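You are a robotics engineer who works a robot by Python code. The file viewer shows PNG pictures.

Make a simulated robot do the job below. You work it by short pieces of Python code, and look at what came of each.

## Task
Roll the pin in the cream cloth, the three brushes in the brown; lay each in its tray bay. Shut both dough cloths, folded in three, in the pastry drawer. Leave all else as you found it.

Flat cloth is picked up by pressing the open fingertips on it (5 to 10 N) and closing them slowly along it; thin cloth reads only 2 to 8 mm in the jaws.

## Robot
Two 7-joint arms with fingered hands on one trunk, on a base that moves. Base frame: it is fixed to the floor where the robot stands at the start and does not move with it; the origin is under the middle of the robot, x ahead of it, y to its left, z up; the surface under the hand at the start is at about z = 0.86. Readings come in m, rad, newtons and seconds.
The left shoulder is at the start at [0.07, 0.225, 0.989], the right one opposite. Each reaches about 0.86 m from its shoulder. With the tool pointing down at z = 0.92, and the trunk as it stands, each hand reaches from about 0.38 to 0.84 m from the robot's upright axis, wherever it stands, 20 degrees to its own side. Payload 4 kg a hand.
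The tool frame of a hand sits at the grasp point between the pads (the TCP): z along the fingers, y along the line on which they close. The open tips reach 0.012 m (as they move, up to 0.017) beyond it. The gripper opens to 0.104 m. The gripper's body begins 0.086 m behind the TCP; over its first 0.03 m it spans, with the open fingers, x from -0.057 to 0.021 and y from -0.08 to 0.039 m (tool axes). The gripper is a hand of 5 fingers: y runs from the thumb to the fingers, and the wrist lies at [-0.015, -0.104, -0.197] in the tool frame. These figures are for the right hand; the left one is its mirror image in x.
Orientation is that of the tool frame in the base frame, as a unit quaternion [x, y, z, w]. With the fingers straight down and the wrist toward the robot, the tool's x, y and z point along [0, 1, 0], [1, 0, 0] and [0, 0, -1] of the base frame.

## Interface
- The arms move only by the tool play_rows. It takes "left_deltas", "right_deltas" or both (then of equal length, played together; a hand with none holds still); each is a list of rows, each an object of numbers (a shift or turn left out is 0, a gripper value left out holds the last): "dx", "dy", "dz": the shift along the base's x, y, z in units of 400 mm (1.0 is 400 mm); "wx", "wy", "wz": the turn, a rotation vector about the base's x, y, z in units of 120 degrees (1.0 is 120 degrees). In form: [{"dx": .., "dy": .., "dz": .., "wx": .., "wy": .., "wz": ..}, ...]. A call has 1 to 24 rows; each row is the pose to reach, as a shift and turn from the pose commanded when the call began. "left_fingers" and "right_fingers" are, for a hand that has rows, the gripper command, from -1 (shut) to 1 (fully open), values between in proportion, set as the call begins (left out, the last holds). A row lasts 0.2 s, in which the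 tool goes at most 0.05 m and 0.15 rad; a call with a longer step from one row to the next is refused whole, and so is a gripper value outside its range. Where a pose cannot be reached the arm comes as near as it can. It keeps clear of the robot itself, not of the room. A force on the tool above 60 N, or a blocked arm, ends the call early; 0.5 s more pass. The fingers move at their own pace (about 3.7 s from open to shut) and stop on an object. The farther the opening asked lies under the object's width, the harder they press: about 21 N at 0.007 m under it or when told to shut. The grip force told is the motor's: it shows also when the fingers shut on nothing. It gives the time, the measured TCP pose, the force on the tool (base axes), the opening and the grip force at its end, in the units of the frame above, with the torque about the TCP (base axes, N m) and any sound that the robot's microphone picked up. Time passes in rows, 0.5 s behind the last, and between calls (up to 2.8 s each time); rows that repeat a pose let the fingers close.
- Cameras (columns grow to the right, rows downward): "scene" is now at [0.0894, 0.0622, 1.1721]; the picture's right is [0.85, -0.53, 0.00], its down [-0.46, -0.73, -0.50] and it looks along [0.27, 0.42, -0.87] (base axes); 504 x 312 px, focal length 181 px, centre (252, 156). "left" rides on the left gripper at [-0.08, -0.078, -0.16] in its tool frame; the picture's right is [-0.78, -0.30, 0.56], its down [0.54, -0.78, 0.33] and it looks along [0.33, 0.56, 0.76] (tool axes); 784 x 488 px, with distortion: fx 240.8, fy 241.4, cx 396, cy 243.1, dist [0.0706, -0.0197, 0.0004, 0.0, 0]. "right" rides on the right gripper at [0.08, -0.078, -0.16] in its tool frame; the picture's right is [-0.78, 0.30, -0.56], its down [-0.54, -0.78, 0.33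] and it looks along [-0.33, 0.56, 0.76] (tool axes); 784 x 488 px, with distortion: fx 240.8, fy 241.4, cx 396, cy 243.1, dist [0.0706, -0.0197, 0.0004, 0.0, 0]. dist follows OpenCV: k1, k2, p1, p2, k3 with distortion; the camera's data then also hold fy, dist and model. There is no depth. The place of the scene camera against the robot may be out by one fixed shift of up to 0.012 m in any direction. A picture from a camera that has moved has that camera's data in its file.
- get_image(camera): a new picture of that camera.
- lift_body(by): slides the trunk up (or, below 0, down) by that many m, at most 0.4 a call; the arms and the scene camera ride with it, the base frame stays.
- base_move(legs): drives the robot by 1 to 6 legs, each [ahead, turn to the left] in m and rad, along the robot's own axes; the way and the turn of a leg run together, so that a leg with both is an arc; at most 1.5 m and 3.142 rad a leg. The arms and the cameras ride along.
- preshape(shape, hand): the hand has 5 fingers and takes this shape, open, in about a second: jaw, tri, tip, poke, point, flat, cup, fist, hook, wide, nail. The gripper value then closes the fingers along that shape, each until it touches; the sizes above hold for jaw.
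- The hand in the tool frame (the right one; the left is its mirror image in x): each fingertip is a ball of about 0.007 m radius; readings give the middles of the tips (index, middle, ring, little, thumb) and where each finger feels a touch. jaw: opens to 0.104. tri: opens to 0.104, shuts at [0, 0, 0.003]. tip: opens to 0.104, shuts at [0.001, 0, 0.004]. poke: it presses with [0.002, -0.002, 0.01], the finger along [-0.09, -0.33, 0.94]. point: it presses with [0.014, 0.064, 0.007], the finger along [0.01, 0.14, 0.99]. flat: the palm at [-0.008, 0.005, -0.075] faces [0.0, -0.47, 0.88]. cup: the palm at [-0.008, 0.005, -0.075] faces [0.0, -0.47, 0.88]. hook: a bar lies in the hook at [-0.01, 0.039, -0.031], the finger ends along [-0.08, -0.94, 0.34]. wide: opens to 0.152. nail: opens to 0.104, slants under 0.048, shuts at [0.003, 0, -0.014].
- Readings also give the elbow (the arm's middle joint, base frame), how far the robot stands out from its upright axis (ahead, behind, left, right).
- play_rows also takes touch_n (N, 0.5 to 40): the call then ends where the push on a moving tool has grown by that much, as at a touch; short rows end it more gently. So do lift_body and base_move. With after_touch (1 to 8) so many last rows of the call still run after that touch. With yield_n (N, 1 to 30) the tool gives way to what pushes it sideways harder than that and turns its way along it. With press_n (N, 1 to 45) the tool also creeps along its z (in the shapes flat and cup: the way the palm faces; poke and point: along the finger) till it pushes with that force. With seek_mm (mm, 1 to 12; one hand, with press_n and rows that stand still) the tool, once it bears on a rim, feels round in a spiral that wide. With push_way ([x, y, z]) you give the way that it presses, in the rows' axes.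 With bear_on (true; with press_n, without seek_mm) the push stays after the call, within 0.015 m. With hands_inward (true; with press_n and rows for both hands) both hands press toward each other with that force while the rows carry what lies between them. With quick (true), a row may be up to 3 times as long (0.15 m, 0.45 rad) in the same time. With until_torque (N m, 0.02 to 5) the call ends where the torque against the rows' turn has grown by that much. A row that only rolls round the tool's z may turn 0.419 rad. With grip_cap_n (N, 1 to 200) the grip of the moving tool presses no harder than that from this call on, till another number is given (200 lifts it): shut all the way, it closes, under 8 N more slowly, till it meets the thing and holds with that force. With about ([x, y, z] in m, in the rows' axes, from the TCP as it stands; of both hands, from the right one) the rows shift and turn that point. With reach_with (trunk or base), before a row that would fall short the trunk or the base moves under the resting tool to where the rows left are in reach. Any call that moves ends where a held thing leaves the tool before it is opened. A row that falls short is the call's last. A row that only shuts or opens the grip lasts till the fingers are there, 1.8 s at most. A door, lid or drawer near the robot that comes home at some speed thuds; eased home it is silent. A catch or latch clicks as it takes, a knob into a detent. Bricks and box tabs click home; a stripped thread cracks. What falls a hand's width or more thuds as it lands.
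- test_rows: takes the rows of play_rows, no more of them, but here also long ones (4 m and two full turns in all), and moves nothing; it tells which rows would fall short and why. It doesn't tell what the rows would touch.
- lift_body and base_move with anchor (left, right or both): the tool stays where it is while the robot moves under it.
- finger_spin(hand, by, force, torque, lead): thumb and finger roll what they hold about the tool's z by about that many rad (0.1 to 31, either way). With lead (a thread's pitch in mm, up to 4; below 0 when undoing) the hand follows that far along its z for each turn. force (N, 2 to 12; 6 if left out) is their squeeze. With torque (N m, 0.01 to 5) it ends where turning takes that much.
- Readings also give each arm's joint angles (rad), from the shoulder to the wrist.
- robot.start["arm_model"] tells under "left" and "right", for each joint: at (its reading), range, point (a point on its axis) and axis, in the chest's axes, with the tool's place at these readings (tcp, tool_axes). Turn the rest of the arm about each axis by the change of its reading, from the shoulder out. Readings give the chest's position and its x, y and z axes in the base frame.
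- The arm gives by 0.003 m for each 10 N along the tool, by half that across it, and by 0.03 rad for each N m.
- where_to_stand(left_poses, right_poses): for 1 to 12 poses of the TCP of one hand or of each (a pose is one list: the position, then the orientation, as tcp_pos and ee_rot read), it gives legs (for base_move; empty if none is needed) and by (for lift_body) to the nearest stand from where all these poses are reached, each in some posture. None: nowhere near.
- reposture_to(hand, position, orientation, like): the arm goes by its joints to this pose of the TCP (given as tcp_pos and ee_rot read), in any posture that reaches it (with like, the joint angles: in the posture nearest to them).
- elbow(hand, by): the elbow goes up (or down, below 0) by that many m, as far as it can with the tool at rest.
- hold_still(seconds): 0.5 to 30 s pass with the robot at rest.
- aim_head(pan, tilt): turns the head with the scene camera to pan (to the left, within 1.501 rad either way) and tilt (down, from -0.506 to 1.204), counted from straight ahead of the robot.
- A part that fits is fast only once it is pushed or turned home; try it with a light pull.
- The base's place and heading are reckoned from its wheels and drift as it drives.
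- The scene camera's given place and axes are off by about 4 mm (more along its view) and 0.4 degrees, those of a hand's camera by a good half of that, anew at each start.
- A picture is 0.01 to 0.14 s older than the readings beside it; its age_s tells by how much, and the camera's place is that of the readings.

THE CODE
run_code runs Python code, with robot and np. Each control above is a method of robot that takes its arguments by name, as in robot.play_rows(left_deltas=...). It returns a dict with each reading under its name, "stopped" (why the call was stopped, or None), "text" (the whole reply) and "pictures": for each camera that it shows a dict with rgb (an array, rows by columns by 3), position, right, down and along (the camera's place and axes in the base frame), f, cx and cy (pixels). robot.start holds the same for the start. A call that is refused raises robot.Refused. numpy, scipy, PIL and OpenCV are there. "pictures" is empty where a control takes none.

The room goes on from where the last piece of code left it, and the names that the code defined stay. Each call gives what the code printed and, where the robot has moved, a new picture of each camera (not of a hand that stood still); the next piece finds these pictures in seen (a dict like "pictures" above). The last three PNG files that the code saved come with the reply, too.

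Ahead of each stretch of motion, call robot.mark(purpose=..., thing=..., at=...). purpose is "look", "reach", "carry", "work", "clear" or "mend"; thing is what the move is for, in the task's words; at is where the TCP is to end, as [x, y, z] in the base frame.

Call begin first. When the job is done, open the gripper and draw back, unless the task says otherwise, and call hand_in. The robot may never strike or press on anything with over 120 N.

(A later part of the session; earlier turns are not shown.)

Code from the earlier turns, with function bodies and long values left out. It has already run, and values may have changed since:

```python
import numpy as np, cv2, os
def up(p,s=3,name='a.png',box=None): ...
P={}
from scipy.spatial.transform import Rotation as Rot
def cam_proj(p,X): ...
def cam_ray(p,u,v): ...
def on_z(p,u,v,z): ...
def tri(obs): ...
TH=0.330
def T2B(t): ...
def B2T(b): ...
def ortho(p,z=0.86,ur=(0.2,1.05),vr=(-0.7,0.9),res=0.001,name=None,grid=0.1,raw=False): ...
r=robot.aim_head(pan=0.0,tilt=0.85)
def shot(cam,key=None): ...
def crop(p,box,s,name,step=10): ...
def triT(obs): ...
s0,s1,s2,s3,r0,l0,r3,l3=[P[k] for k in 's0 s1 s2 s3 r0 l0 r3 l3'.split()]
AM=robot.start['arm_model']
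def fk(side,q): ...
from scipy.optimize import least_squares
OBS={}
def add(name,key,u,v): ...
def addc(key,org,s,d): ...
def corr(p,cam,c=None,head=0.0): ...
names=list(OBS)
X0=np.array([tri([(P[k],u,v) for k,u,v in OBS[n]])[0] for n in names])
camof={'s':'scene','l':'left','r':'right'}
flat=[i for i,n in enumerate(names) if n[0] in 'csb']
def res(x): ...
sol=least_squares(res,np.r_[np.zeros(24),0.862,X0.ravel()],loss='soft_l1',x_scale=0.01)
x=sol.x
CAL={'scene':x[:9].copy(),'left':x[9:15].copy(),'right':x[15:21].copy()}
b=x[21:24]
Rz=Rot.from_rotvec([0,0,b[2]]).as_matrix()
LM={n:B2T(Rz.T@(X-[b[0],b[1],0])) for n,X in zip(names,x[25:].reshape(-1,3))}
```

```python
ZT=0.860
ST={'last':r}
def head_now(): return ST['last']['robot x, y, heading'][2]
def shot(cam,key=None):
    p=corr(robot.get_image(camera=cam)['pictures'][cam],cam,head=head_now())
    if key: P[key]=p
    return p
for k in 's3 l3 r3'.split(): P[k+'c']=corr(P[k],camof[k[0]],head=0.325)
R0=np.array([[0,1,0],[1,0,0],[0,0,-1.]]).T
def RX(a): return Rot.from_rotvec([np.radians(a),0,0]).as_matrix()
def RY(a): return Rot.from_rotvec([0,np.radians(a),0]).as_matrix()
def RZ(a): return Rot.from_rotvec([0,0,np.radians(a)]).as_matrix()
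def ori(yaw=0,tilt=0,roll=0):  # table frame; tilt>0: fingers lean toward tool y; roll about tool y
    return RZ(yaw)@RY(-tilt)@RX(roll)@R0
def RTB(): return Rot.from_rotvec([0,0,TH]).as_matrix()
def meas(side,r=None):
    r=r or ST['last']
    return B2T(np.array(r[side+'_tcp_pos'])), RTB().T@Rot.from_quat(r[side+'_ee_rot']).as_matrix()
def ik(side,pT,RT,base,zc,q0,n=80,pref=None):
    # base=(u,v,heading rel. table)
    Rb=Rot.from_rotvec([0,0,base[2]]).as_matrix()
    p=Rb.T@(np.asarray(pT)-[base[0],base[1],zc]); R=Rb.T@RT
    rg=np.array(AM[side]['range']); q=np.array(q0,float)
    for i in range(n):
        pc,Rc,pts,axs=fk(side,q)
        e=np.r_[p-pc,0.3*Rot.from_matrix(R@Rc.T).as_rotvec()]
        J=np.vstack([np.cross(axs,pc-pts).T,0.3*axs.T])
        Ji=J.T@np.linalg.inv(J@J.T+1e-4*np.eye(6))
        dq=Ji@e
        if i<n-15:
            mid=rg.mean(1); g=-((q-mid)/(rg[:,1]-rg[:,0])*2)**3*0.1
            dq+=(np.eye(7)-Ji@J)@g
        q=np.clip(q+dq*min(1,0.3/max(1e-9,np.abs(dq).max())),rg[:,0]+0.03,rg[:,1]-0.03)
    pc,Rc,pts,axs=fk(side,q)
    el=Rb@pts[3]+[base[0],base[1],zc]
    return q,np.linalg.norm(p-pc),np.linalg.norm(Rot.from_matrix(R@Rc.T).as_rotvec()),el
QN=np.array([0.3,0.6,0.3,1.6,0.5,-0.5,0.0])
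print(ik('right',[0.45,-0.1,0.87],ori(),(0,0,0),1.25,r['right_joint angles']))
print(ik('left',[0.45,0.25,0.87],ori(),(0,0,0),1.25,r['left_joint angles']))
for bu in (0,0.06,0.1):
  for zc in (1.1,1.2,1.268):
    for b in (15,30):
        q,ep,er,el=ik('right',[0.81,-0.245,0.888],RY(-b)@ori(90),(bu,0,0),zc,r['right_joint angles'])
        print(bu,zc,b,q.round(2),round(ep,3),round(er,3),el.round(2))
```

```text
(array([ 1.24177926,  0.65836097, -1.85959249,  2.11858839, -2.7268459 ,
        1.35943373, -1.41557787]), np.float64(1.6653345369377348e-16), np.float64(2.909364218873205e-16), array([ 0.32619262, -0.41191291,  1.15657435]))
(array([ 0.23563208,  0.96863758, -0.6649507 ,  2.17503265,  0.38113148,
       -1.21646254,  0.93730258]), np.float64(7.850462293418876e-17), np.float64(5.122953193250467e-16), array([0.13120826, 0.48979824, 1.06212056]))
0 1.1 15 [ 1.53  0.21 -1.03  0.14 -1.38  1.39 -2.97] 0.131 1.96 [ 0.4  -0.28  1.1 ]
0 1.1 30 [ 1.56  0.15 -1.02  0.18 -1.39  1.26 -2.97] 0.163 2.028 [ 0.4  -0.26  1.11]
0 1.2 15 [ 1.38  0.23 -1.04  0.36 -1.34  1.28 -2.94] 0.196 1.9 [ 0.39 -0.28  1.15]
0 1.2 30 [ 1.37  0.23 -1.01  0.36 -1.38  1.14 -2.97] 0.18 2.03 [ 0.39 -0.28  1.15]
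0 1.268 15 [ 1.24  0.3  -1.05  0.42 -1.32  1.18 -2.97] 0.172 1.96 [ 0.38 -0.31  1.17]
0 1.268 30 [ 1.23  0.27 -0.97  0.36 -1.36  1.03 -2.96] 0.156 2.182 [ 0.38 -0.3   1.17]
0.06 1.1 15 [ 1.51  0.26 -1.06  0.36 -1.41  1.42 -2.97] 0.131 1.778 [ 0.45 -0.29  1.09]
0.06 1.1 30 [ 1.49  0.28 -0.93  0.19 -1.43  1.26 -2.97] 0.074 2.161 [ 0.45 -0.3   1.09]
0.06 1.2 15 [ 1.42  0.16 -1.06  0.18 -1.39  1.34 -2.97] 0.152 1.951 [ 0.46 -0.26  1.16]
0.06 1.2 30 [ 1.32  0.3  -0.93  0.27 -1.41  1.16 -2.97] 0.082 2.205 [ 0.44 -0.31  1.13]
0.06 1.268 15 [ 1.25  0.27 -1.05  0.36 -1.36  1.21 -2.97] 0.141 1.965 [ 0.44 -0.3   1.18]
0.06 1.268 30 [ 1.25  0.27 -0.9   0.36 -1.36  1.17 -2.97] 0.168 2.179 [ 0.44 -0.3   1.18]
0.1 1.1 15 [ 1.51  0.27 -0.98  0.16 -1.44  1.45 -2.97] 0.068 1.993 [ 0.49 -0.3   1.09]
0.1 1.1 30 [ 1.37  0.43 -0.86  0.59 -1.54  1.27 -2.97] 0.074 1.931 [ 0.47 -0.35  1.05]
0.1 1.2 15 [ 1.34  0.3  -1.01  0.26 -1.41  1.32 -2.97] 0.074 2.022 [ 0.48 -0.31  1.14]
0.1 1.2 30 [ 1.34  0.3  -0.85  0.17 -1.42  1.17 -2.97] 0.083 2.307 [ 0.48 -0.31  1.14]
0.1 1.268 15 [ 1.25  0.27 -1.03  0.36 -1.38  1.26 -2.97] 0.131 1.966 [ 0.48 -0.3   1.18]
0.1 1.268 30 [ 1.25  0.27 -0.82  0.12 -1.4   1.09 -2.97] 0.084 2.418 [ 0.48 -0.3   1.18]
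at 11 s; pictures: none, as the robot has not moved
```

```python
np.set_printoptions(suppress=True,precision=4,linewidth=160)
QN=np.array([0.5,0.7,-0.5,1.6,0.4,-1.0,0.6])
def chk(side,p,R,base,zc,q0=QN):
    q,ep,er,el=ik(side,p,R,base,zc,q0); return '%s ep %.3f er %.2f el %s'%(q.round(2),ep,er,el.round(2))
for base in [(0,0,0),(0.06,0,0),(0.1,0,0),(0,0,0.4)]:
  for zc in (1.15,1.268):
    for b in (15,30):
        print(base,zc,b,chk('right',[0.81,-0.245,0.888],RY(-b)@ori(90),base,zc))
print()
for zc in (1.15,1.2,1.268,1.33):
    print(zc,'pin place',chk('right',[0.47,0.11,0.885],ori(0,0,25),(0,0,0),zc))
    print(zc,'pin place',chk('right',[0.47,0.11,0.885],ori(0,0,-25),(0,0,0),zc))
    print(zc,'pinch R',chk('right',[0.38,-0.01,0.872],ori(0,0,0),(0,0,0),zc))
    print(zc,'pinch L',chk('left',[0.38,0.245,0.872],ori(0,0,0),(0,0,0),zc))
    print(zc,'flat R',chk('right',[0.42,0.0,0.872],ori(0,28,0),(0,0,0),zc))
    print(zc,'flat R',chk('right',[0.68,0.0,0.872],ori(0,28,0),(0,0,0),zc))
    print(zc,'tray R',chk('right',[0.785,0.135,0.89],ori(0,25,0),(0.1,0,0),zc))
    print(zc,'tray R',chk('right',[0.915,0.135,0.89],ori(0,35,0),(0.1,0,0.3),zc))
```

```text
(0, 0, 0) 1.15 15 [ 1.34  0.29 -0.81  0.36  1.47 -1.37 -1.75] ep 0.075 er 0.05 el [ 0.39 -0.31  1.09]
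(0, 0, 0) 1.15 30 [ 1.41  0.2  -0.72  0.06  1.52 -1.19 -2.11] ep 0.032 er 0.01 el [ 0.39 -0.28  1.11]
(0, 0, 0) 1.268 15 [ 1.17  0.28 -0.84  0.36  1.53 -1.23 -1.85] ep 0.100 er 0.04 el [ 0.37 -0.3   1.16]
(0, 0, 0) 1.268 30 [ 1.23  0.18 -0.76  0.06  1.65 -1.06 -2.26] ep 0.061 er 0.02 el [ 0.38 -0.27  1.17]
(0.06, 0, 0) 1.15 15 [ 1.32  0.31 -0.7   0.37  1.4  -1.42 -1.76] ep 0.020 er 0.02 el [ 0.44 -0.31  1.09]
(0.06, 0, 0) 1.15 30 [ 1.16  0.44 -0.68  0.72  1.46 -1.22 -1.77] ep 0.000 er 0.00 el [ 0.41 -0.35  1.04]
(0.06, 0, 0) 1.268 15 [ 1.15  0.31 -0.79  0.39  1.51 -1.24 -1.86] ep 0.042 er 0.03 el [ 0.43 -0.31  1.15]
(0.06, 0, 0) 1.268 30 [ 1.14  0.25 -0.51  0.25  1.39 -1.1  -2.18] ep 0.000 er 0.00 el [ 0.43 -0.3   1.15]
(0.1, 0, 0) 1.15 15 [ 1.23  0.42 -0.75  0.64  1.48 -1.43 -1.63] ep 0.000 er 0.00 el [ 0.46 -0.35  1.06]
(0.1, 0, 0) 1.15 30 [ 1.04  0.59 -0.74  1.05  1.51 -1.18 -1.6 ] ep 0.000 er 0.00 el [ 0.42 -0.4   1.02]
(0.1, 0, 0) 1.268 15 [ 1.22  0.23 -0.54  0.12  1.32 -1.28 -2.02] ep 0.002 er 0.00 el [ 0.48 -0.29  1.17]
(0.1, 0, 0) 1.268 30 [ 0.9   0.47 -0.66  0.82  1.48 -1.07 -1.86] ep 0.000 er 0.00 el [ 0.42 -0.36  1.1 ]
(0, 0, 0.4) 1.15 15 [ 1.44  0.66 -0.44  0.06  1.21 -1.45 -2.01] ep 0.024 er 0.07 el [ 0.47 -0.26  1.13]
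(0, 0, 0.4) 1.15 30 [ 0.92  0.9  -0.41  0.82  1.53 -1.25 -1.78] ep 0.000 er 0.00 el [ 0.42 -0.34  1.04]
(0, 0, 0.4) 1.268 15 [ 1.19  0.64 -0.48  0.06  1.41 -1.32 -2.09] ep 0.031 er 0.02 el [ 0.46 -0.25  1.18]
(0, 0, 0.4) 1.268 30 [ 0.87  0.73 -0.27  0.5   1.46 -1.15 -2.1 ] ep 0.000 er 0.00 el [ 0.42 -0.3   1.12]

1.15 pin place [ 0.77  0.16 -1.08  1.96  0.29 -1.54  1.42] ep 0.000 er 0.00 el [ 0.31 -0.26  0.92]
1.15 pin place [ 0.65 -0.37 -0.96  1.44 -0.51 -1.98  0.59] ep 0.031 er 0.05 el [ 0.26 -0.09  0.92]
1.15 pinch R [ 0.2  -0.1  -0.79  2.3  -0.42 -1.98  0.53] ep 0.005 er 0.02 el [ 0.15 -0.18  0.83]
1.15 pinch L [ 0.35  1.23 -0.66  2.48  0.58 -1.4   1.15] ep 0.029 er 0.08 el [0.13 0.53 1.04]
1.15 flat R [ 0.01  0.04 -0.92  2.27 -0.8  -1.42  0.7 ] ep 0.000 er 0.00 el [ 0.09 -0.22  0.82]
1.15 flat R [ 0.76  0.12 -0.9   1.49 -0.24 -1.17  0.98] ep 0.000 er 0.00 el [ 0.31 -0.25  0.92]
1.15 tray R [ 1.01 -0.2  -1.11  1.07 -0.16 -1.22  1.17] ep 0.000 er 0.00 el [ 0.45 -0.14  0.99]
1.15 tray R [ 1.    0.03 -0.81  0.87 -0.44 -0.94  1.22] ep 0.000 er 0.00 el [ 0.5  -0.11  0.98]
1.2 pin place [ 0.6   0.14 -1.04  1.9   0.16 -1.43  1.32] ep 0.000 er 0.00 el [ 0.26 -0.25  0.93]
1.2 pin place [ 0.66 -0.35 -1.07  1.39 -0.38 -1.98  0.75] ep 0.001 er 0.00 el [ 0.26 -0.09  0.97]
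1.2 pinch R [ 0.23  0.1  -0.91  2.24 -0.27 -1.89  0.8 ] ep 0.000 er 0.00 el [ 0.16 -0.24  0.88]
1.2 pinch L [ 0.17  1.16 -0.64  2.48  0.4  -1.32  1.11] ep 0.000 er 0.00 el [0.11 0.52 1.06]
1.2 flat R [-0.03  0.11 -0.93  2.17 -0.83 -1.31  0.85] ep 0.000 er 0.00 el [ 0.07 -0.25  0.87]
1.2 flat R [ 0.69  0.1  -0.9   1.4  -0.33 -1.06  1.04] ep 0.000 er 0.00 el [ 0.29 -0.24  0.95]
1.2 tray R [ 0.93 -0.22 -1.1   0.98 -0.26 -1.12  1.21] ep 0.000 er 0.00 el [ 0.43 -0.14  1.02]
1.2 tray R [ 0.96 -0.01 -0.8   0.72 -0.56 -0.83  1.34] ep 0.000 er 0.00 el [ 0.49 -0.09  1.02]
1.268 pin place [ 0.44  0.12 -1.    1.78  0.05 -1.25  1.24] ep 0.000 er 0.00 el [ 0.22 -0.25  0.97]
1.268 pin place [ 0.57 -0.33 -1.1   1.27 -0.41 -1.83  0.84] ep 0.000 er 0.00 el [ 0.24 -0.1   1.02]
1.268 pinch R [ 0.1   0.15 -0.9   2.12 -0.33 -1.65  0.84] ep 0.000 er 0.00 el [ 0.12 -0.26  0.94]
1.268 pinch L [-0.01  1.04 -0.64  2.34  0.21 -1.19  1.07] ep 0.000 er 0.00 el [0.08 0.5  1.09]
1.268 flat R [-0.06  0.17 -0.95  2.   -0.9  -1.17  1.05] ep 0.000 er 0.00 el [ 0.06 -0.27  0.94]
1.268 flat R [ 0.62  0.06 -0.9   1.23 -0.47 -0.9   1.15] ep 0.000 er 0.00 el [ 0.27 -0.23  1.01]
1.268 tray R [ 0.85 -0.28 -1.08  0.77 -0.42 -0.95  1.32] ep 0.000 er 0.00 el [ 0.41 -0.12  1.07]
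1.268 tray R [ 1.01 -0.15 -0.79  0.28 -0.87 -0.63  1.7 ] ep 0.000 er 0.00 el [ 0.48 -0.05  1.11]
1.33 pin place [ 0.35  0.11 -0.98  1.63 -0.03 -1.07  1.22] ep 0.000 er 0.00 el [ 0.19 -0.24  1.02]
1.33 pin place [ 0.52 -0.33 -1.12  1.11 -0.43 -1.67  0.93] ep 0.000 er 0.00 el [ 0.23 -0.1   1.07]
1.33 pinch R [ 0.05  0.19 -0.91  1.97 -0.36 -1.46  0.92] ep 0.000 er 0.00 el [ 0.1  -0.27  1.  ]
1.33 pinch L [-0.09  0.94 -0.65  2.17  0.08 -1.06  1.04] ep 0.000 er 0.00 el [0.07 0.48 1.12]
1.33 flat R [-0.07  0.19 -0.95  1.81 -0.98 -1.05  1.24] ep 0.000 er 0.00 el [ 0.06 -0.27  1.  ]
1.33 flat R [ 0.58  0.   -0.89  1.01 -0.64 -0.75  1.31] ep 0.000 er 0.00 el [ 0.26 -0.21  1.06]
1.33 tray R [ 0.85 -0.37 -1.1   0.41 -0.58 -0.75  1.55] ep 0.025 er 0.03 el [ 0.4  -0.09  1.14]
1.33 tray R [ 0.86 -0.16 -0.25  0.36 -1.47 -0.54  1.73] ep 0.049 er 0.03 el [ 0.46 -0.06  1.13]
at 11 s; pictures: none, as the robot has not moved
```

```python
for base in [(0.08,0,0),(0.1,0,0),(0.12,0,0)]:
  for zc in (1.2,1.268):
    for b in (10,20,30):
        print(base,zc,b,'+90',chk('right',[0.805,-0.245,0.885],RY(-b)@ori(90),base,zc), '| -90',chk('right',[0.805,-0.245,0.885],RY(-b)@ori(-90),base,zc,np.array([0.9,0.2,-0.5,0.8,-1.0,-1.3,2.0])))
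for base in [(0,0,0),(0.1,0,0)]:
  for b in (-20,-10,20):
    print(base,b,chk('right',[0.47,0.115,0.885],ori(0,0,b),base,1.268))
print(robot.where_to_stand(right_poses=[list(T2B([0.805,-0.245,0.885]))+list(Rot.from_matrix(RTB()@RY(-20)@ori(90)).as_quat())])['text'])
```

```text
(0.08, 0, 0) 1.2 10 +90 [ 1.25  0.3  -0.7   0.37  1.41 -1.42 -1.76] ep 0.020 er 0.02 el [ 0.46 -0.31  1.11] | -90 [ 1.09 -0.09 -0.18  0.59 -0.55 -1.62  1.75] ep 0.000 er 0.00 el [ 0.45 -0.19  1.07]
(0.08, 0, 0) 1.2 20 +90 [ 1.16  0.37 -0.68  0.55  1.43 -1.3  -1.79] ep 0.000 er 0.00 el [ 0.44 -0.33  1.09] | -90 [ 0.91 -0.08 -0.18  0.89 -0.6  -1.59  1.79] ep 0.000 er 0.00 el [ 0.42 -0.2   1.01]
(0.08, 0, 0) 1.2 30 +90 [ 1.01  0.49 -0.69  0.86  1.48 -1.14 -1.76] ep 0.000 er 0.00 el [ 0.41 -0.37  1.06] | -90 [ 0.78 -0.06 -0.19  1.07 -0.64 -1.51  1.87] ep 0.000 er 0.00 el [ 0.4  -0.2   0.98]
(0.08, 0, 0) 1.268 10 +90 [ 1.15  0.31 -0.77  0.37  1.49 -1.32 -1.81] ep 0.035 er 0.02 el [ 0.45 -0.31  1.15] | -90 [ 1.19 -0.12 -0.21  0.15 -0.53 -1.35  1.94] ep 0.000 er 0.00 el [ 0.46 -0.18  1.16]
(0.08, 0, 0) 1.268 20 +90 [ 1.21  0.22 -0.52  0.12  1.33 -1.21 -2.09] ep 0.002 er 0.00 el [ 0.46 -0.29  1.17] | -90 [ 0.89 -0.07 -0.23  0.71 -0.57 -1.44  1.93] ep 0.000 er 0.00 el [ 0.42 -0.2   1.08]
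(0.08, 0, 0) 1.268 30 +90 [ 0.96  0.4  -0.62  0.67  1.46 -1.08 -1.95] ep 0.000 er 0.00 el [ 0.41 -0.34  1.1 ] | -90 [ 0.75 -0.05 -0.22  0.91 -0.64 -1.37  2.01] ep 0.000 er 0.00 el [ 0.39 -0.2   1.04]
(0.1, 0, 0) 1.2 10 +90 [ 1.27  0.28 -0.64  0.28  1.36 -1.44 -1.8 ] ep 0.000 er 0.00 el [ 0.48 -0.3   1.12] | -90 [ 0.98 -0.09 -0.14  0.8  -0.6  -1.7   1.68] ep 0.000 er 0.00 el [ 0.45 -0.19  1.03]
(0.1, 0, 0) 1.2 20 +90 [ 1.08  0.47 -0.73  0.77  1.49 -1.28 -1.68] ep 0.000 er 0.00 el [ 0.44 -0.36  1.07] | -90 [ 0.83 -0.08 -0.16  1.04 -0.64 -1.64  1.74] ep 0.000 er 0.00 el [ 0.43 -0.19  0.99]
(0.1, 0, 0) 1.2 30 +90 [ 0.96  0.56 -0.71  1.01  1.49 -1.12 -1.68] ep 0.000 er 0.00 el [ 0.41 -0.39  1.05] | -90 [ 0.71 -0.07 -0.18  1.2  -0.67 -1.55  1.83] ep 0.000 er 0.00 el [ 0.4  -0.2   0.96]
(0.1, 0, 0) 1.268 10 +90 [ 1.25  0.21 -0.67  0.06  1.41 -1.33 -1.98] ep 0.014 er 0.01 el [ 0.48 -0.28  1.18] | -90 [ 0.96 -0.08 -0.21  0.61 -0.54 -1.54  1.82] ep 0.000 er 0.00 el [ 0.45 -0.19  1.1 ]
(0.1, 0, 0) 1.268 20 +90 [ 1.03  0.38 -0.66  0.57  1.44 -1.22 -1.85] ep 0.000 er 0.00 el [ 0.44 -0.34  1.12] | -90 [ 0.8  -0.06 -0.2   0.88 -0.6  -1.5   1.87] ep 0.000 er 0.00 el [ 0.42 -0.2   1.05]
(0.1, 0, 0) 1.268 30 +90 [ 0.89  0.48 -0.66  0.85  1.48 -1.06 -1.85] ep 0.000 er 0.00 el [ 0.41 -0.37  1.09] | -90 [ 0.67 -0.05 -0.21  1.05 -0.66 -1.41  1.97] ep 0.000 er 0.00 el [ 0.39 -0.2   1.02]
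(0.12, 0, 0) 1.2 10 +90 [ 1.14  0.42 -0.75  0.64  1.49 -1.43 -1.62] ep 0.000 er 0.00 el [ 0.48 -0.35  1.09] | -90 [ 0.89 -0.11 -0.11  0.97 -0.66 -1.75  1.62] ep 0.000 er 0.00 el [ 0.46 -0.19  1.01]
(0.12, 0, 0) 1.2 20 +90 [ 1.02  0.55 -0.75  0.94  1.51 -1.26 -1.59] ep 0.000 er 0.00 el [ 0.44 -0.39  1.06] | -90 [ 0.76 -0.1  -0.13  1.16 -0.67 -1.68  1.69] ep 0.000 er 0.00 el [ 0.43 -0.19  0.98]
(0.12, 0, 0) 1.2 30 +90 [ 0.91  0.63 -0.73  1.14  1.51 -1.1  -1.62] ep 0.000 er 0.00 el [ 0.42 -0.41  1.04] | -90 [ 0.65 -0.08 -0.17  1.31 -0.69 -1.58  1.79] ep 0.000 er 0.00 el [ 0.4  -0.2   0.95]
(0.12, 0, 0) 1.268 10 +90 [ 1.12  0.31 -0.65  0.37  1.39 -1.36 -1.83] ep 0.000 er 0.00 el [ 0.48 -0.31  1.14] | -90 [ 0.85 -0.08 -0.18  0.81 -0.58 -1.62  1.76] ep 0.000 er 0.00 el [ 0.45 -0.2   1.07]
(0.12, 0, 0) 1.268 20 +90 [ 0.95  0.47 -0.7   0.78  1.48 -1.2  -1.75] ep 0.000 er 0.00 el [ 0.44 -0.36  1.1 ] | -90 [ 0.71 -0.07 -0.19  1.03 -0.63 -1.55  1.83] ep 0.000 er 0.00 el [ 0.42 -0.2   1.03]
(0.12, 0, 0) 1.268 30 +90 [ 0.83  0.55 -0.69  1.    1.49 -1.03 -1.77] ep 0.000 er 0.00 el [ 0.41 -0.39  1.08] | -90 [ 0.6  -0.05 -0.2   1.17 -0.67 -1.45  1.93] ep 0.000 er 0.00 el [ 0.39 -0.2   1.01]
(0, 0, 0) -20 [ 0.58 -0.29 -1.11  1.33 -0.34 -1.8   0.89] ep 0.000 er 0.00 el [ 0.25 -0.11  1.01]
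(0, 0, 0) -10 [ 0.58 -0.19 -1.11  1.47 -0.21 -1.74  1.  ] ep 0.000 er 0.00 el [ 0.25 -0.14  1.  ]
(0, 0, 0) 20 [ 0.48  0.08 -1.04  1.75  0.02 -1.34  1.23] ep 0.000 er 0.00 el [ 0.23 -0.23  0.98]
(0.1, 0, 0) -20 [ 0.15 -0.37 -1.05  1.58 -0.8  -1.82  0.7 ] ep 0.001 er 0.00 el [ 0.22 -0.09  0.97]
(0.1, 0, 0) -10 [ 0.15 -0.28 -1.05  1.71 -0.66 -1.77  0.79] ep 0.000 er 0.00 el [ 0.23 -0.12  0.96]
(0.1, 0, 0) 20 [ 0.18  0.05 -1.05  1.99 -0.24 -1.45  1.16] ep 0.000 er 0.00 el [ 0.24 -0.22  0.94]
legs: [[0.225, 0.0]]
by: 0.0
at 11 s; pictures: scene
```

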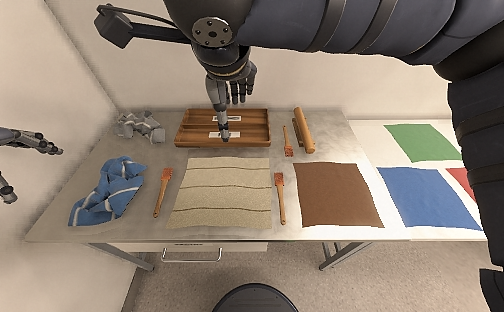

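```python
from scipy.interpolate import PchipInterpolator
from scipy.spatial.transform import Slerp
CMD={}
LOG=[]
def upd(r,keep=False):
    ST['last']=r; LOG.append({k:v for k,v in r.items() if k!='pictures'})
    if not keep: CMD.clear()
    return r
def cur(side):
    p,R=meas(side)
    if side in CMD and np.linalg.norm(CMD[side][0]-p)<0.008: return CMD[side]
    return p,R
def eul(R):
    a=Rot.from_matrix(R@R0.T).as_euler('ZYX',degrees=True); return np.array([a[0],-a[1],a[2]])
def show(r=None,sides=('left','right'),extra=True):
    r=r or ST['last']
    print('t',r.get('time'),'stopped',r.get('stopped'),'base',B2T([*r['robot x, y, heading'][:2],0])[:2].round(3),round(r['robot x, y, heading'][2]-TH,3),'zc',r['chest position'][2])
    for s in sides:
        p,R=meas(s,r)
        print(' ',s,p.round(4),'ytr',eul(R).round(1),'F',B2T(np.array(r[s+'_wrist_force'])).round(1),'w',r[s+'_width'],'g',r[s+'_grasp_force'],'el',B2T(np.array(r[s+'_elbow'])).round(2),'q',np.round(r[s+'_joint angles'],2))
    if extra:
        known=('time','left_tcp','left_ee','left_wrist_force:','left_ft_torque:','left_width','left_grasp','left_shape','left_fingertips','left_joint','left_elbow','right_tcp','right_ee','right_wrist_force:','right_ft_torque:','right_width','right_grasp','right_shape','right_fingertips','right_joint','right_elbow','trunk travel','robot x','stands out','chest ','head pan')
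        for l in r['text'].split('\n'):
            if l.strip() and not l.startswith(known): print('   >',l)
def grip(w,full=0.104): return float(np.clip(2*w/full-1,-1,1))
def path(start,wps,n=400):
    ps=np.array([start[0]]+[np.asarray(w[0],float) for w in wps]); Rs=[start[1]]
    for w in wps: Rs.append(Rs[-1] if w[1] is None else w[1])
    return ps,Rs
def plan(W,v=0.04,w=0.12,ease=True,smooth=True,nmin=1):
    # W: side -> list of (p,R), equal length
    D={s:path(cur(s),W[s]) for s in W}; K=len(next(iter(W.values())))
    seg=np.zeros(K)
    for s,(ps,Rs) in D.items():
        for i in range(K):
            seg[i]=max(seg[i],np.linalg.norm(ps[i+1]-ps[i])/v,np.linalg.norm(Rot.from_matrix(Rs[i+1]@Rs[i].T).as_rotvec())/w,1e-3)
    T=np.r_[0,np.cumsum(seg)]
    N=max(nmin,int(np.ceil(T[-1]+(1.0 if ease and T[-1]>2 else 0))))
    while True:
        x=np.arange(1,N+1)/N
        if ease and N>=4:
            wt=np.ones(N); wt[0]=wt[-1]=0.5; x=np.cumsum(wt)/wt.sum()
        t=np.clip(x*T[-1],0,T[-1]); out={}; ok=True
        for s,(ps,Rs) in D.items():
            pp=PchipInterpolator(T,ps)(t) if smooth and K>1 else np.stack([np.interp(t,T,ps[:,j]) for j in range(3)],1)
            RR=Slerp(T,Rot.from_matrix(np.array(Rs)))(t).as_matrix()
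            out[s]=list(zip(pp,RR))
            pa=np.vstack([ps[0],pp]); Ra=Rot.from_matrix(np.concatenate([[Rs[0]],RR]))
            if np.linalg.norm(np.diff(pa,axis=0),axis=1).max()>0.0485 or (Ra[1:]*Ra[:-1].inv()).magnitude().max()>0.146: ok=False
        if ok: return out
        N+=1
def torows(side,seq,start=None):
    p0,Ra=start or cur(side); rows=[]
    for p,R in seq:
        d=T2B(np.asarray(p)-p0)/0.4; wv=T2B(Rot.from_matrix(R@Ra.T).as_rotvec())/np.radians(120)
        rows.append(dict(dx=float(d[0]),dy=float(d[1]),dz=float(d[2]),wx=float(wv[0]),wy=float(wv[1]),wz=float(wv[2])))
    return rows
def play(seqs,f=None,**kw):
    N=len(next(iter(seqs.values()))); k=int(np.ceil(N/24)); idx=np.array_split(np.arange(N),k)
    for ii in idx:
        a={}
        for s in seqs:
            a[s+'_deltas']=torows(s,[seqs[s][i] for i in ii])
            if f and s in f and f[s] is not None: a[s+'_fingers']=f[s]
        r=upd(robot.play_rows(**a,**kw),keep=True)
        for s in seqs:
            if r['stopped'] or 'press_n' in kw or 'yield_n' in kw: CMD.pop(s,None)
            else: CMD[s]=(np.array(seqs[s][ii[-1]][0]),seqs[s][ii[-1]][1])
        if r['stopped']: break
    return r
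def go(W,f=None,v=0.04,w=0.12,hold=0,smooth=True,ease=True,nmin=1,quiet=False,**kw):
    seqs=plan(W,v,w,ease,smooth,nmin)
    for s in seqs: seqs[s]+= [seqs[s][-1]]*hold
    r=play(seqs,f,**kw)
    if not quiet: show(r,tuple(W))
    return r
def test(W,v=0.04,w=0.12):
    seqs=plan(W,v,w); N=len(next(iter(seqs.values()))); ii=np.unique(np.linspace(0,N-1,min(N,24)).round().astype(int))
    r=robot.test_rows(**{s+'_deltas':torows(s,[seqs[s][i] for i in ii]) for s in seqs}); print('TEST',N,r['text'])
    return r
def mark(purpose,thing,pT): robot.mark(purpose=purpose,thing=thing,at=[float(a) for a in T2B(np.array(pT,float)).round(3)])
def quat(R): return [float(a) for a in Rot.from_matrix(RTB()@R).as_quat()]
Rpin=RY(-20)@ori(-90)
mark('reach','the pin',[0.72,-0.245,1.02])
upd(robot.base_move(legs=[[0.09,0.0]])); show()
q,ep,er,el=ik('right',[0.72,-0.245,1.02],Rpin,(0.09,0,0),1.268,np.array([0.9,0.2,-0.5,0.8,-1.0,-1.3,2.0])); print(q,ep,er,el)
try:
    upd(robot.reposture_to(hand='right',position=[float(a) for a in T2B([0.72,-0.245,1.02])],orientation=quat(Rpin),like=[float(a) for a in q])); show()
except robot.Refused as e: print('refused',e)
```

```text
t 11.6 stopped None base [ 0.091 -0.   ] -0.003 zc 1.2691
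  left [0.4661 0.4519 1.163 ] ytr [-0.3 -0.9 -0.2] F [ 3.6 -0.1 -2. ] w 0.1037 g 0.0 el [0.12 0.54 1.17] q [-0.52  1.18  1.15  2.22  1.43 -1.63  0.29]
  right [0.5415 0.0526 1.2395] ytr [-0.4 -0.9 -0.2] F [-1.1 -0.1  0.6] w 0.1037 g 0.0 el [ 0.46 -0.27  1.4 ] q [ 1.96  0.18 -1.38  1.87 -1.77  1.78 -1.49]
[ 0.6829 -0.191  -0.0482  1.5245 -0.845  -1.8417  1.4337] 2.618455766672135e-16 7.592573018376458e-16 [ 0.3798 -0.1616  1.0295]
t 16.9 stopped None base [ 0.091 -0.   ] -0.003 zc 1.2683
  left [0.4554 0.4515 1.1658] ytr [-0.4 -0.  -0.2] F [ 1.3  0.4 -0.1] w 0.1037 g 0.0 el [0.12 0.54 1.17] q [-0.53  1.18  1.15  2.22  1.43 -1.62  0.29]
  right [ 0.72   -0.2443  1.0196] ytr [-90.2  -0.1  20. ] F [-1.1 -0.1  0.9] w 0.1037 g 0.1 el [ 0.39 -0.22  1.03] q [ 0.71 -0.01 -0.26  1.52 -0.59 -1.98  1.6 ]
at 17 s; pictures: scene, right, left
```

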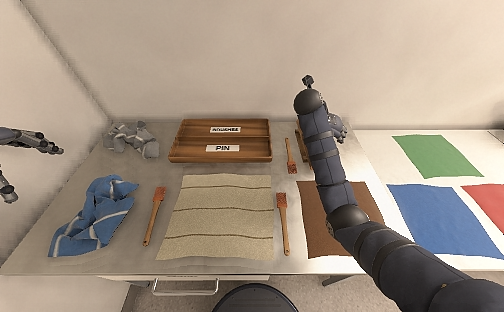

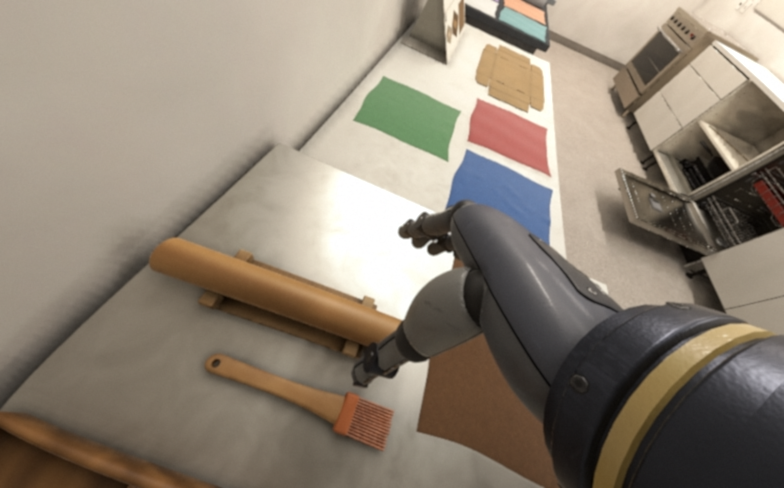

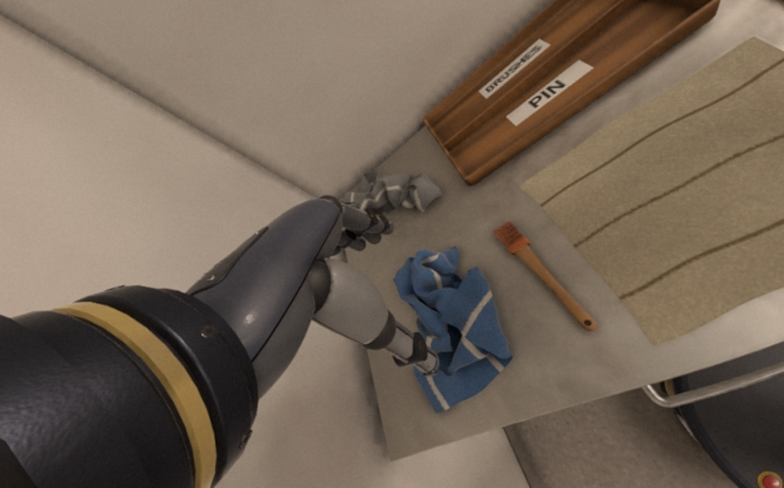

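```python
shot('right','r4');shot('scene','s4');shot('left','l4')
crop(P['r4'],(130,220,430,460),5,'c1.png',20);
```

```text
at 17 s; pictures: c1.png
```

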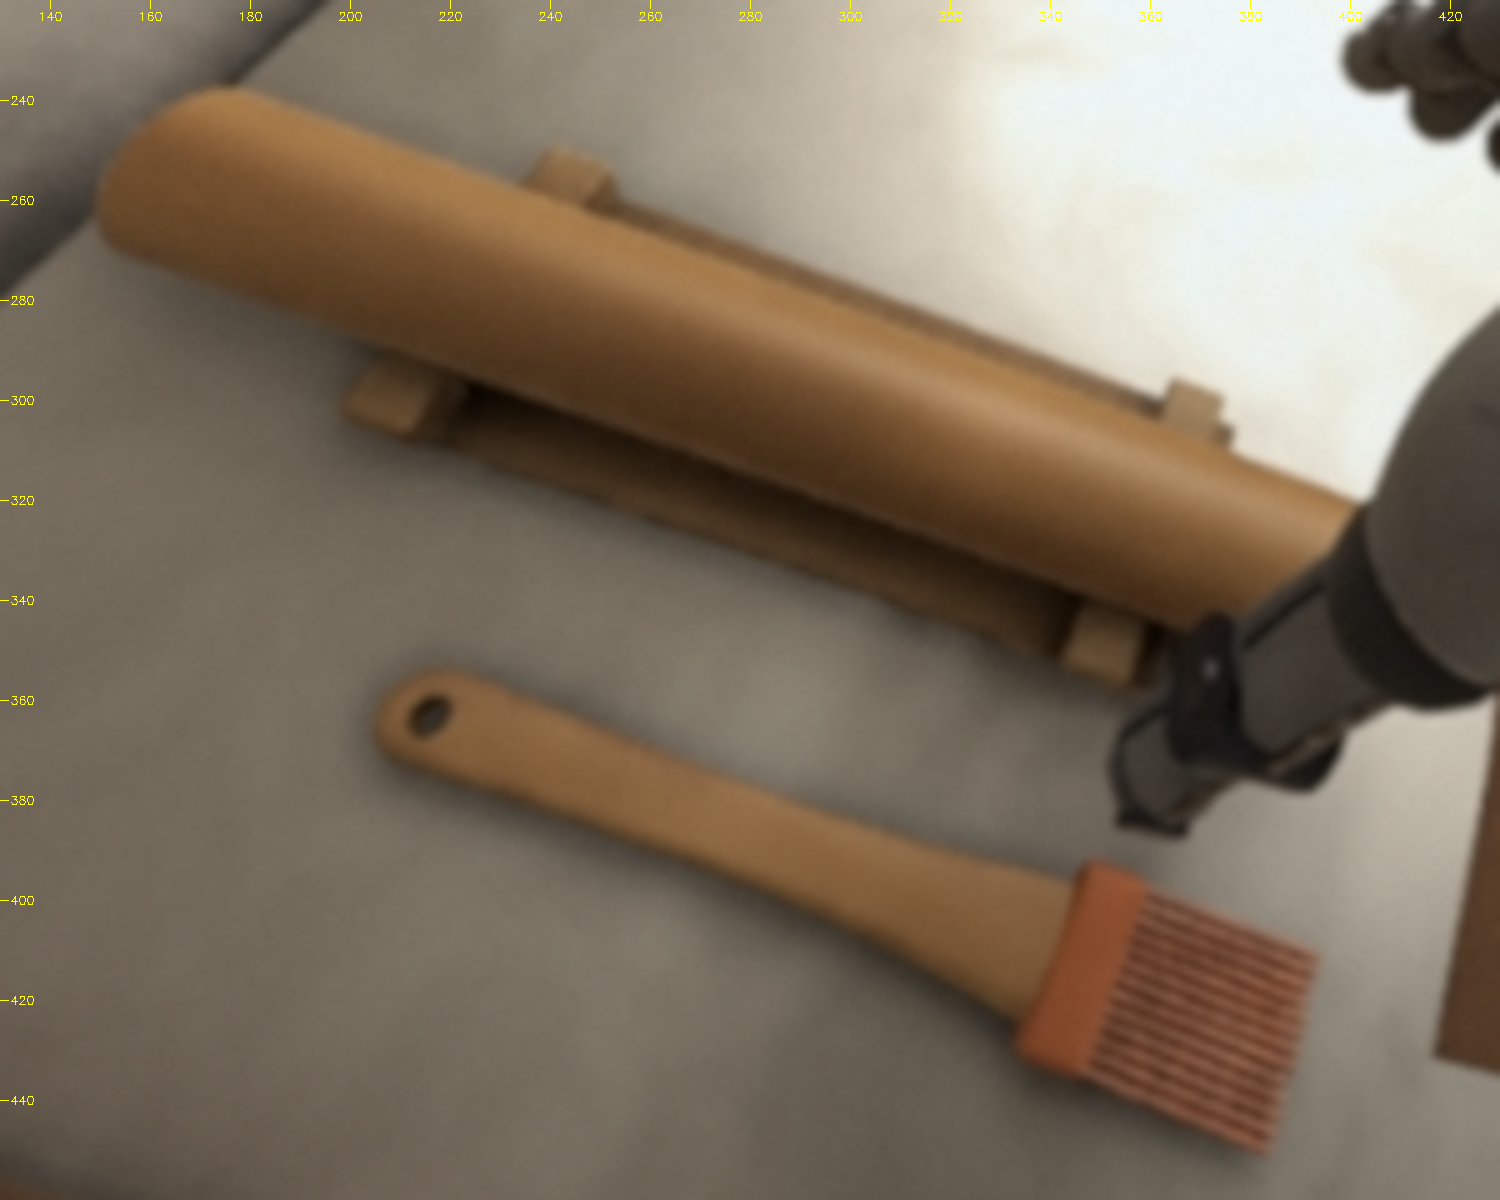

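```python
def fixbase(q):  # pictures from before the base turn, into the present frame
    q=dict(q); q['position']=Rz.T@(q['position']-[b0[0],b0[1],0])
    for a in('right','down','along'): q[a]=Rz.T@q[a]
    return q
b0=sol.x[21:24].copy()
P['r0c']=fixbase(corr(P['r0'],'right')); P['s2c']=fixbase(corr(P['s2'],'scene'))
def cp(org,s,pts): return [(org[0]+x/s,org[1]+y/s) for x,y in pts]
sil=[(P['r4'],u,v) for u,v in cp((130,220),5,[(270,93),(520,185),(800,285),(1000,362),(1240,455),(1350,500),(140,260),(370,347),(700,465),(1000,570),(1180,632)])]
sil+=[(P['r0c'],u,v) for u,v in cp((330,30),6,[(604,250),(612,500),(630,720),(640,880),(716,225),(748,520),(780,830)])]
sil+=[(P['s3c'],u,v) for u,v in cp((240,90),10,[(540,220),(600,420),(650,590),(610,190),(680,390),(745,570)])]
def cyl_res(x,sil):
    a=T2B([0.8,x[0],x[1]]); d=T2B([1,x[2],0]); d/=np.linalg.norm(d); o=[]
    for p,u,v in sil:
        rr=cam_ray(p,u,v); n=np.cross(rr,d); n/=np.linalg.norm(n); o.append(abs((p['position']-a)@n)-x[3])
    return np.array(o)
so=least_squares(cyl_res,[-0.245,0.89,0,0.02],args=(sil,)); print(so.x,so.fun.round(4))
zc_=so.x[1]
print('near',B2T(on_z(P['r0c'],448.3,178.5,zc_)),B2T(on_z(P['s3c'],310.7,150.6,zc_)))
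def draw(p,ptsT,col=(0,255,0),im=None,rad=1):
    im=np.ascontiguousarray(p['rgb']).copy() if im is None else im
    for u,v in cam_proj(p,T2B(np.array(ptsT))):
        if abs(u)<5000 and abs(v)<5000: cv2.circle(im,(int(round(u-0.5)),int(round(v-0.5))),rad,col,-1) if rad else im.__setitem__((int(np.clip(v,0,im.shape[0]-1)),int(np.clip(u,0,im.shape[1]-1))),col)
    return im
ring=lambda u:[[u,so.x[0]+so.x[2]*(u-0.8)+so.x[3]*np.cos(a),zc_+so.x[3]*np.sin(a)] for a in np.linspace(0,6.28,24)]
im=draw(P['r4'],ring(0.66)+ring(0.95)+ring(0.805),rad=0)
crop({'rgb':im},(130,220,430,460),4,'c1.png',20)
print(triT([(P['r4'],130+430/5,220+716/5),(P['r0c'],403.7,88.7)]))
```

```text
[-0.2448  0.8895  0.0113  0.0207] [ 0.0014  0.001   0.0015  0.0009  0.0005 -0.0001 -0.0004  0.0011  0.0017  0.0013  0.0003 -0.001   0.0011 -0.0005 -0.0006 -0.0007 -0.0001 -0.0004 -0.0007
 -0.0011 -0.001  -0.0021 -0.0016 -0.0004]
near [ 0.6639 -0.2454  0.8895] [ 0.6651 -0.2474  0.8895]
(array([ 0.8571, -0.1638,  0.8664]), array([1.4, 0.6]))
at 17 s; pictures: c1.png
```

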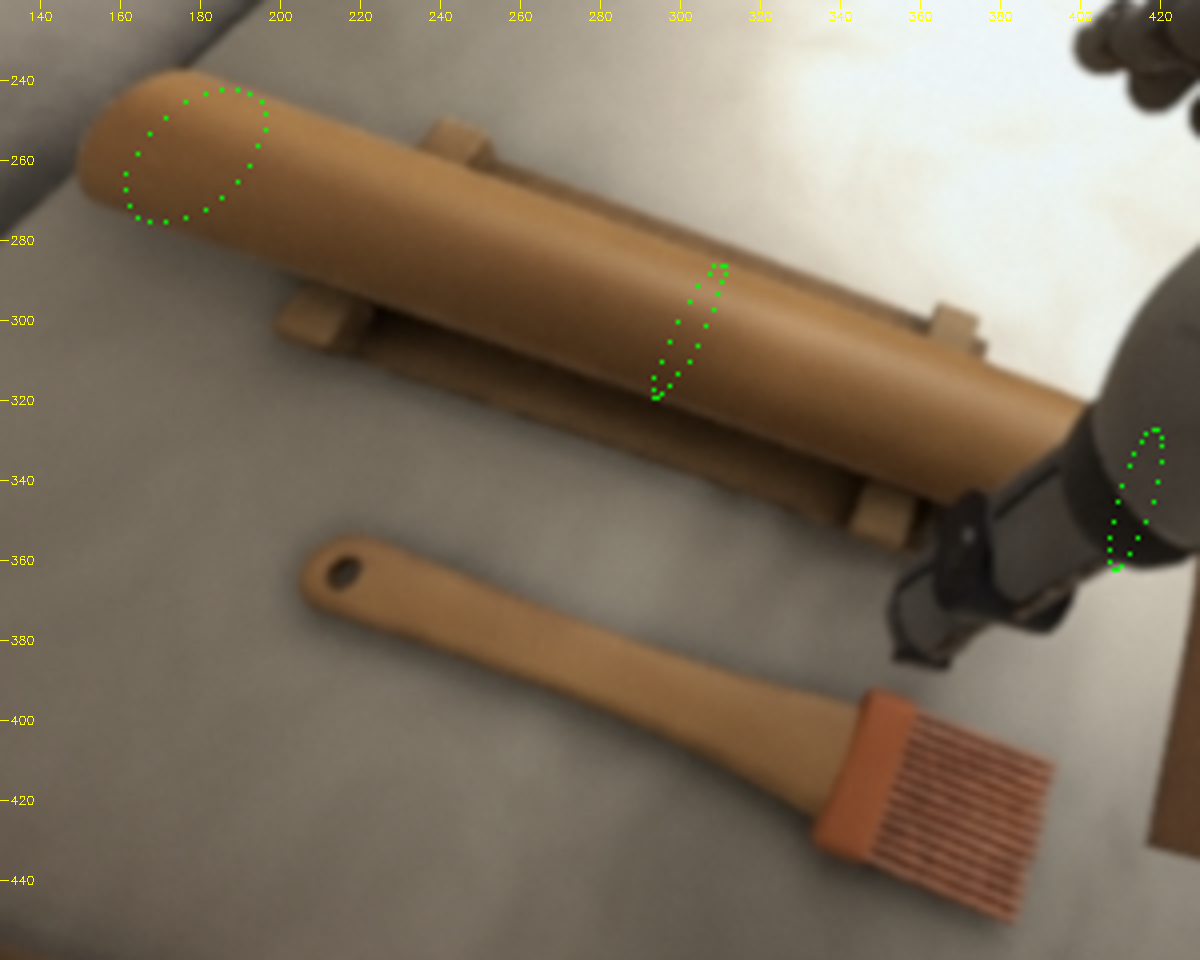

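```python
Rpin=RY(-20)@ori(-89.4)
mark('reach','the pin',[0.815,-0.2446,0.889])
W={'right':[([0.785,-0.2446,0.965],Rpin),([0.808,-0.2446,0.912],Rpin)]}
test({'right':W['right']+[([0.815,-0.2446,0.889],Rpin)]})
r=go(W,f={'right':grip(0.072)},v=0.025)
def tips(side,r=None):
    r=r or ST['last']; p,R=meas(side,r); return (np.array(r[side+'_fingertips'])@R.T+p)
print(r['right_fingertips']); print(tips('right'))
```

```text
TEST 6 every row is in reach
right fingertips at the last pose, as now bent (base frame): [[0.876, -0.02, 0.889], [0.862, -0.027, 0.882], [0.846, -0.032, 0.88], [0.826, -0.037, 0.893], [0.831, 0.088, 0.887]]
t 18.8 stopped None base [ 0.091 -0.   ] -0.003 zc 1.2681
  right [ 0.8082 -0.2453  0.9123] ytr [-89.4   0.3  20. ] F [-0.5 -0.2  0.2] w 0.0733 g 0.0 el [ 0.42 -0.21  1.07] q [ 0.87 -0.03 -0.3   0.86 -0.5  -1.55  1.88]
   > right joints allow a turn about the tool's z of: [0.524, -3.142]
[[0.0057, 0.0433, 0.0043], [-0.0106, 0.0435, 0.0043], [-0.0273, 0.0438, -0.0008], [-0.0427, 0.0407, -0.0124], [0.0002, -0.044, 0.0033]]
[[ 0.8155 -0.2886  0.9104]
 [ 0.8002 -0.289   0.9048]
 [ 0.7827 -0.2894  0.9039]
 [ 0.7642 -0.2865  0.9095]
 [ 0.8091 -0.2013  0.909 ]]
at 19 s; pictures: scene, right
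```

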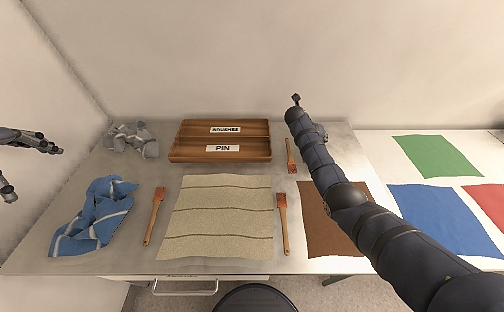

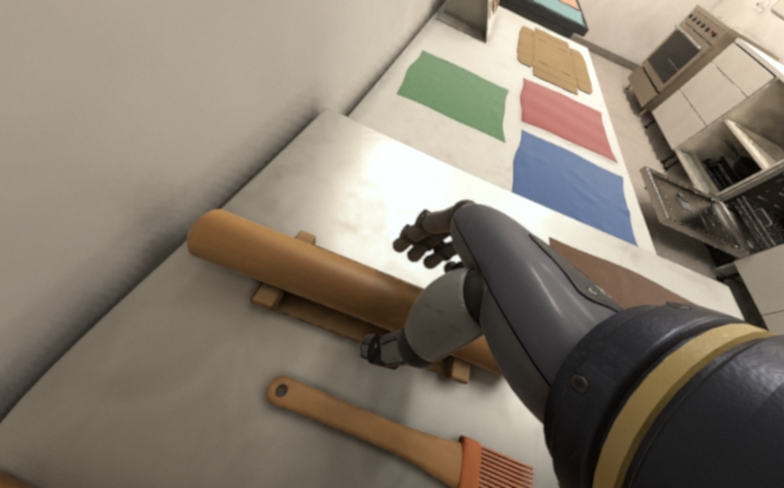

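```python
r=go({'right':[([0.815,-0.2446,0.888],Rpin)]},v=0.012)
def close(sides,val=-1.0,n=1,quiet=False,**kw):
    r=play({s:[cur(s)]*n for s in sides},{s:val for s in sides},**kw)
    if not quiet: show(r,sides)
    return r
r=close(('right',))
print(tips('right'))
if 0.034<r['right_width']<0.046:
    mark('carry','the pin',[0.47,0.11,0.885])
    r=go({'right':[([0.812,-0.2446,0.925],Rpin)]},v=0.015)
```

```text
t 19.8 stopped None base [ 0.091 -0.   ] -0.003 zc 1.268
  right [ 0.8154 -0.2454  0.8884] ytr [-89.4   0.3  19.9] F [-0.9  0.3  0.2] w 0.0733 g 0.0 el [ 0.43 -0.21  1.08] q [ 0.9  -0.02 -0.37  0.73 -0.44 -1.48  1.96]
   > right joints allow a turn about the tool's z of: [0.349, -2.094]
t 22.5 stopped None base [ 0.091 -0.   ] -0.003 zc 1.268
  right [ 0.8153 -0.2454  0.8877] ytr [-89.4   0.3  19.9] F [-1.1  0.5  0.4] w 0.0324 g 20.5 el [ 0.43 -0.21  1.08] q [ 0.9  -0.02 -0.37  0.73 -0.44 -1.47  1.96]
   > left_mean force: [1.01, 0.01, -0.1]
   > right_mean force: [-1.02, -0.11, 0.25]
   > right_touch: [[0.0069, 0.0195, 0.0043], [-0.0104, 0.0185, 0.0018], [-0.0271, 0.0165, -0.0026], -, [0.0017, -0.0221, 0.0026]]
   > right joints allow a turn about the tool's z of: [0.349, -2.094]
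[[ 0.8214 -0.2682  0.885 ]
 [ 0.8063 -0.2672  0.8799]
 [ 0.7895 -0.2661  0.8778]
 [ 0.7702 -0.2861  0.8843]
 [ 0.8167 -0.2187  0.8844]]
at 23 s; pictures: scene, right
```

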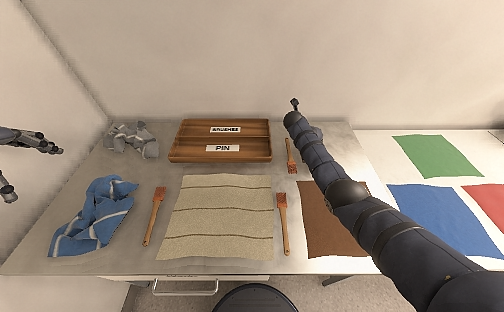

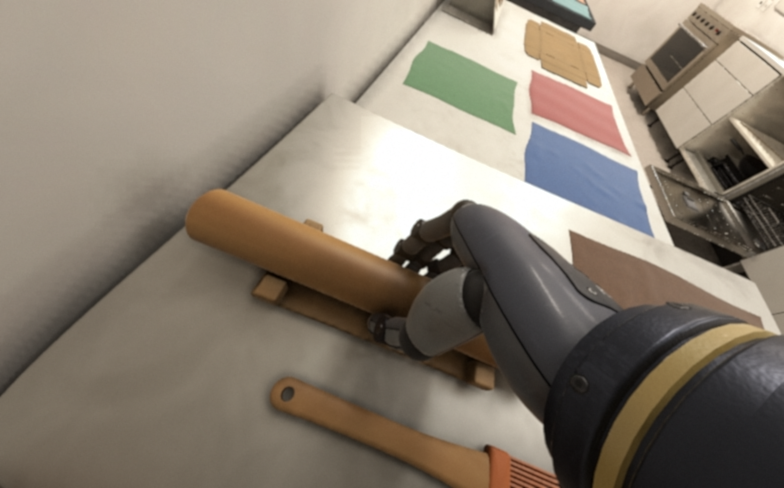

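```python
mark('carry','the pin',[0.47,0.11,0.885])
Rpl=RZ(90)@Rpin
W={'right':[([0.808,-0.2446,0.925],Rpin),([0.76,-0.19,0.955],RZ(20)@Rpin),([0.57,0.11,0.945],Rpl)]}
test(W)
r=go(W,v=0.035,w=0.11)
if r['right_width']>0.028:
    upd(robot.base_move(legs=[[-0.10,0.0]])); show()
shot('right','r5');shot('scene','s5');shot('left','l5')
ortho(P['s5'],name='o.png',ur=(0.25,1.05),vr=(-0.5,0.75),res=0.0008);
```

```text
TEST 16 every row is in reach
right fingertips at the last pose, as now bent (base frame): [[0.523, 0.302, 0.943], [0.528, 0.287, 0.938], [0.533, 0.27, 0.936], [0.557, 0.26, 0.942], [0.478, 0.281, 0.943]]
t 26.6 stopped None base [ 0.091 -0.   ] -0.003 zc 1.2684
  right [0.5702 0.1096 0.946 ] ytr [ 0.7  0.3 20.1] F [-0.7 -0.7 -1.7] w 0.0324 g 20.6 el [ 0.35 -0.24  1.  ] q [ 0.59  0.08 -1.    1.84  0.12 -1.48  1.21]
   > right_touch: [[0.0064, 0.019, 0.0044], [-0.01, 0.0187, 0.0024], [-0.0259, 0.0173, -0.0023], -, [0.0015, -0.0233, 0.0027]]
   > right joints allow a turn about the tool's z of: [0.524, -4.014]
t 28.2 stopped None base [-0.011  0.004] -0.002 zc 1.2685
  left [0.3527 0.4521 1.1664] ytr [-0.4  0.1 -0.2] F [ 0.  -1.5 -2.7] w 0.1037 g 0.1 el [0.02 0.54 1.17] q [-0.53  1.18  1.15  2.22  1.43 -1.62  0.29]
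  right [0.4681 0.1098 0.9471] ytr [ 0.8  0.4 20.2] F [-1.6  1.6 -2.4] w 0.0324 g 20.8 el [ 0.25 -0.23  1.  ] q [ 0.59  0.08 -1.    1.84  0.12 -1.48  1.21]
   > right_touch: [[0.0064, 0.0188, 0.0042], [-0.0096, 0.0178, 0.0023], [-0.0259, 0.0163, -0.002], -, [0.0009, -0.0215, 0.0024]]
at 28 s; pictures: scene, right, left, o.png
```

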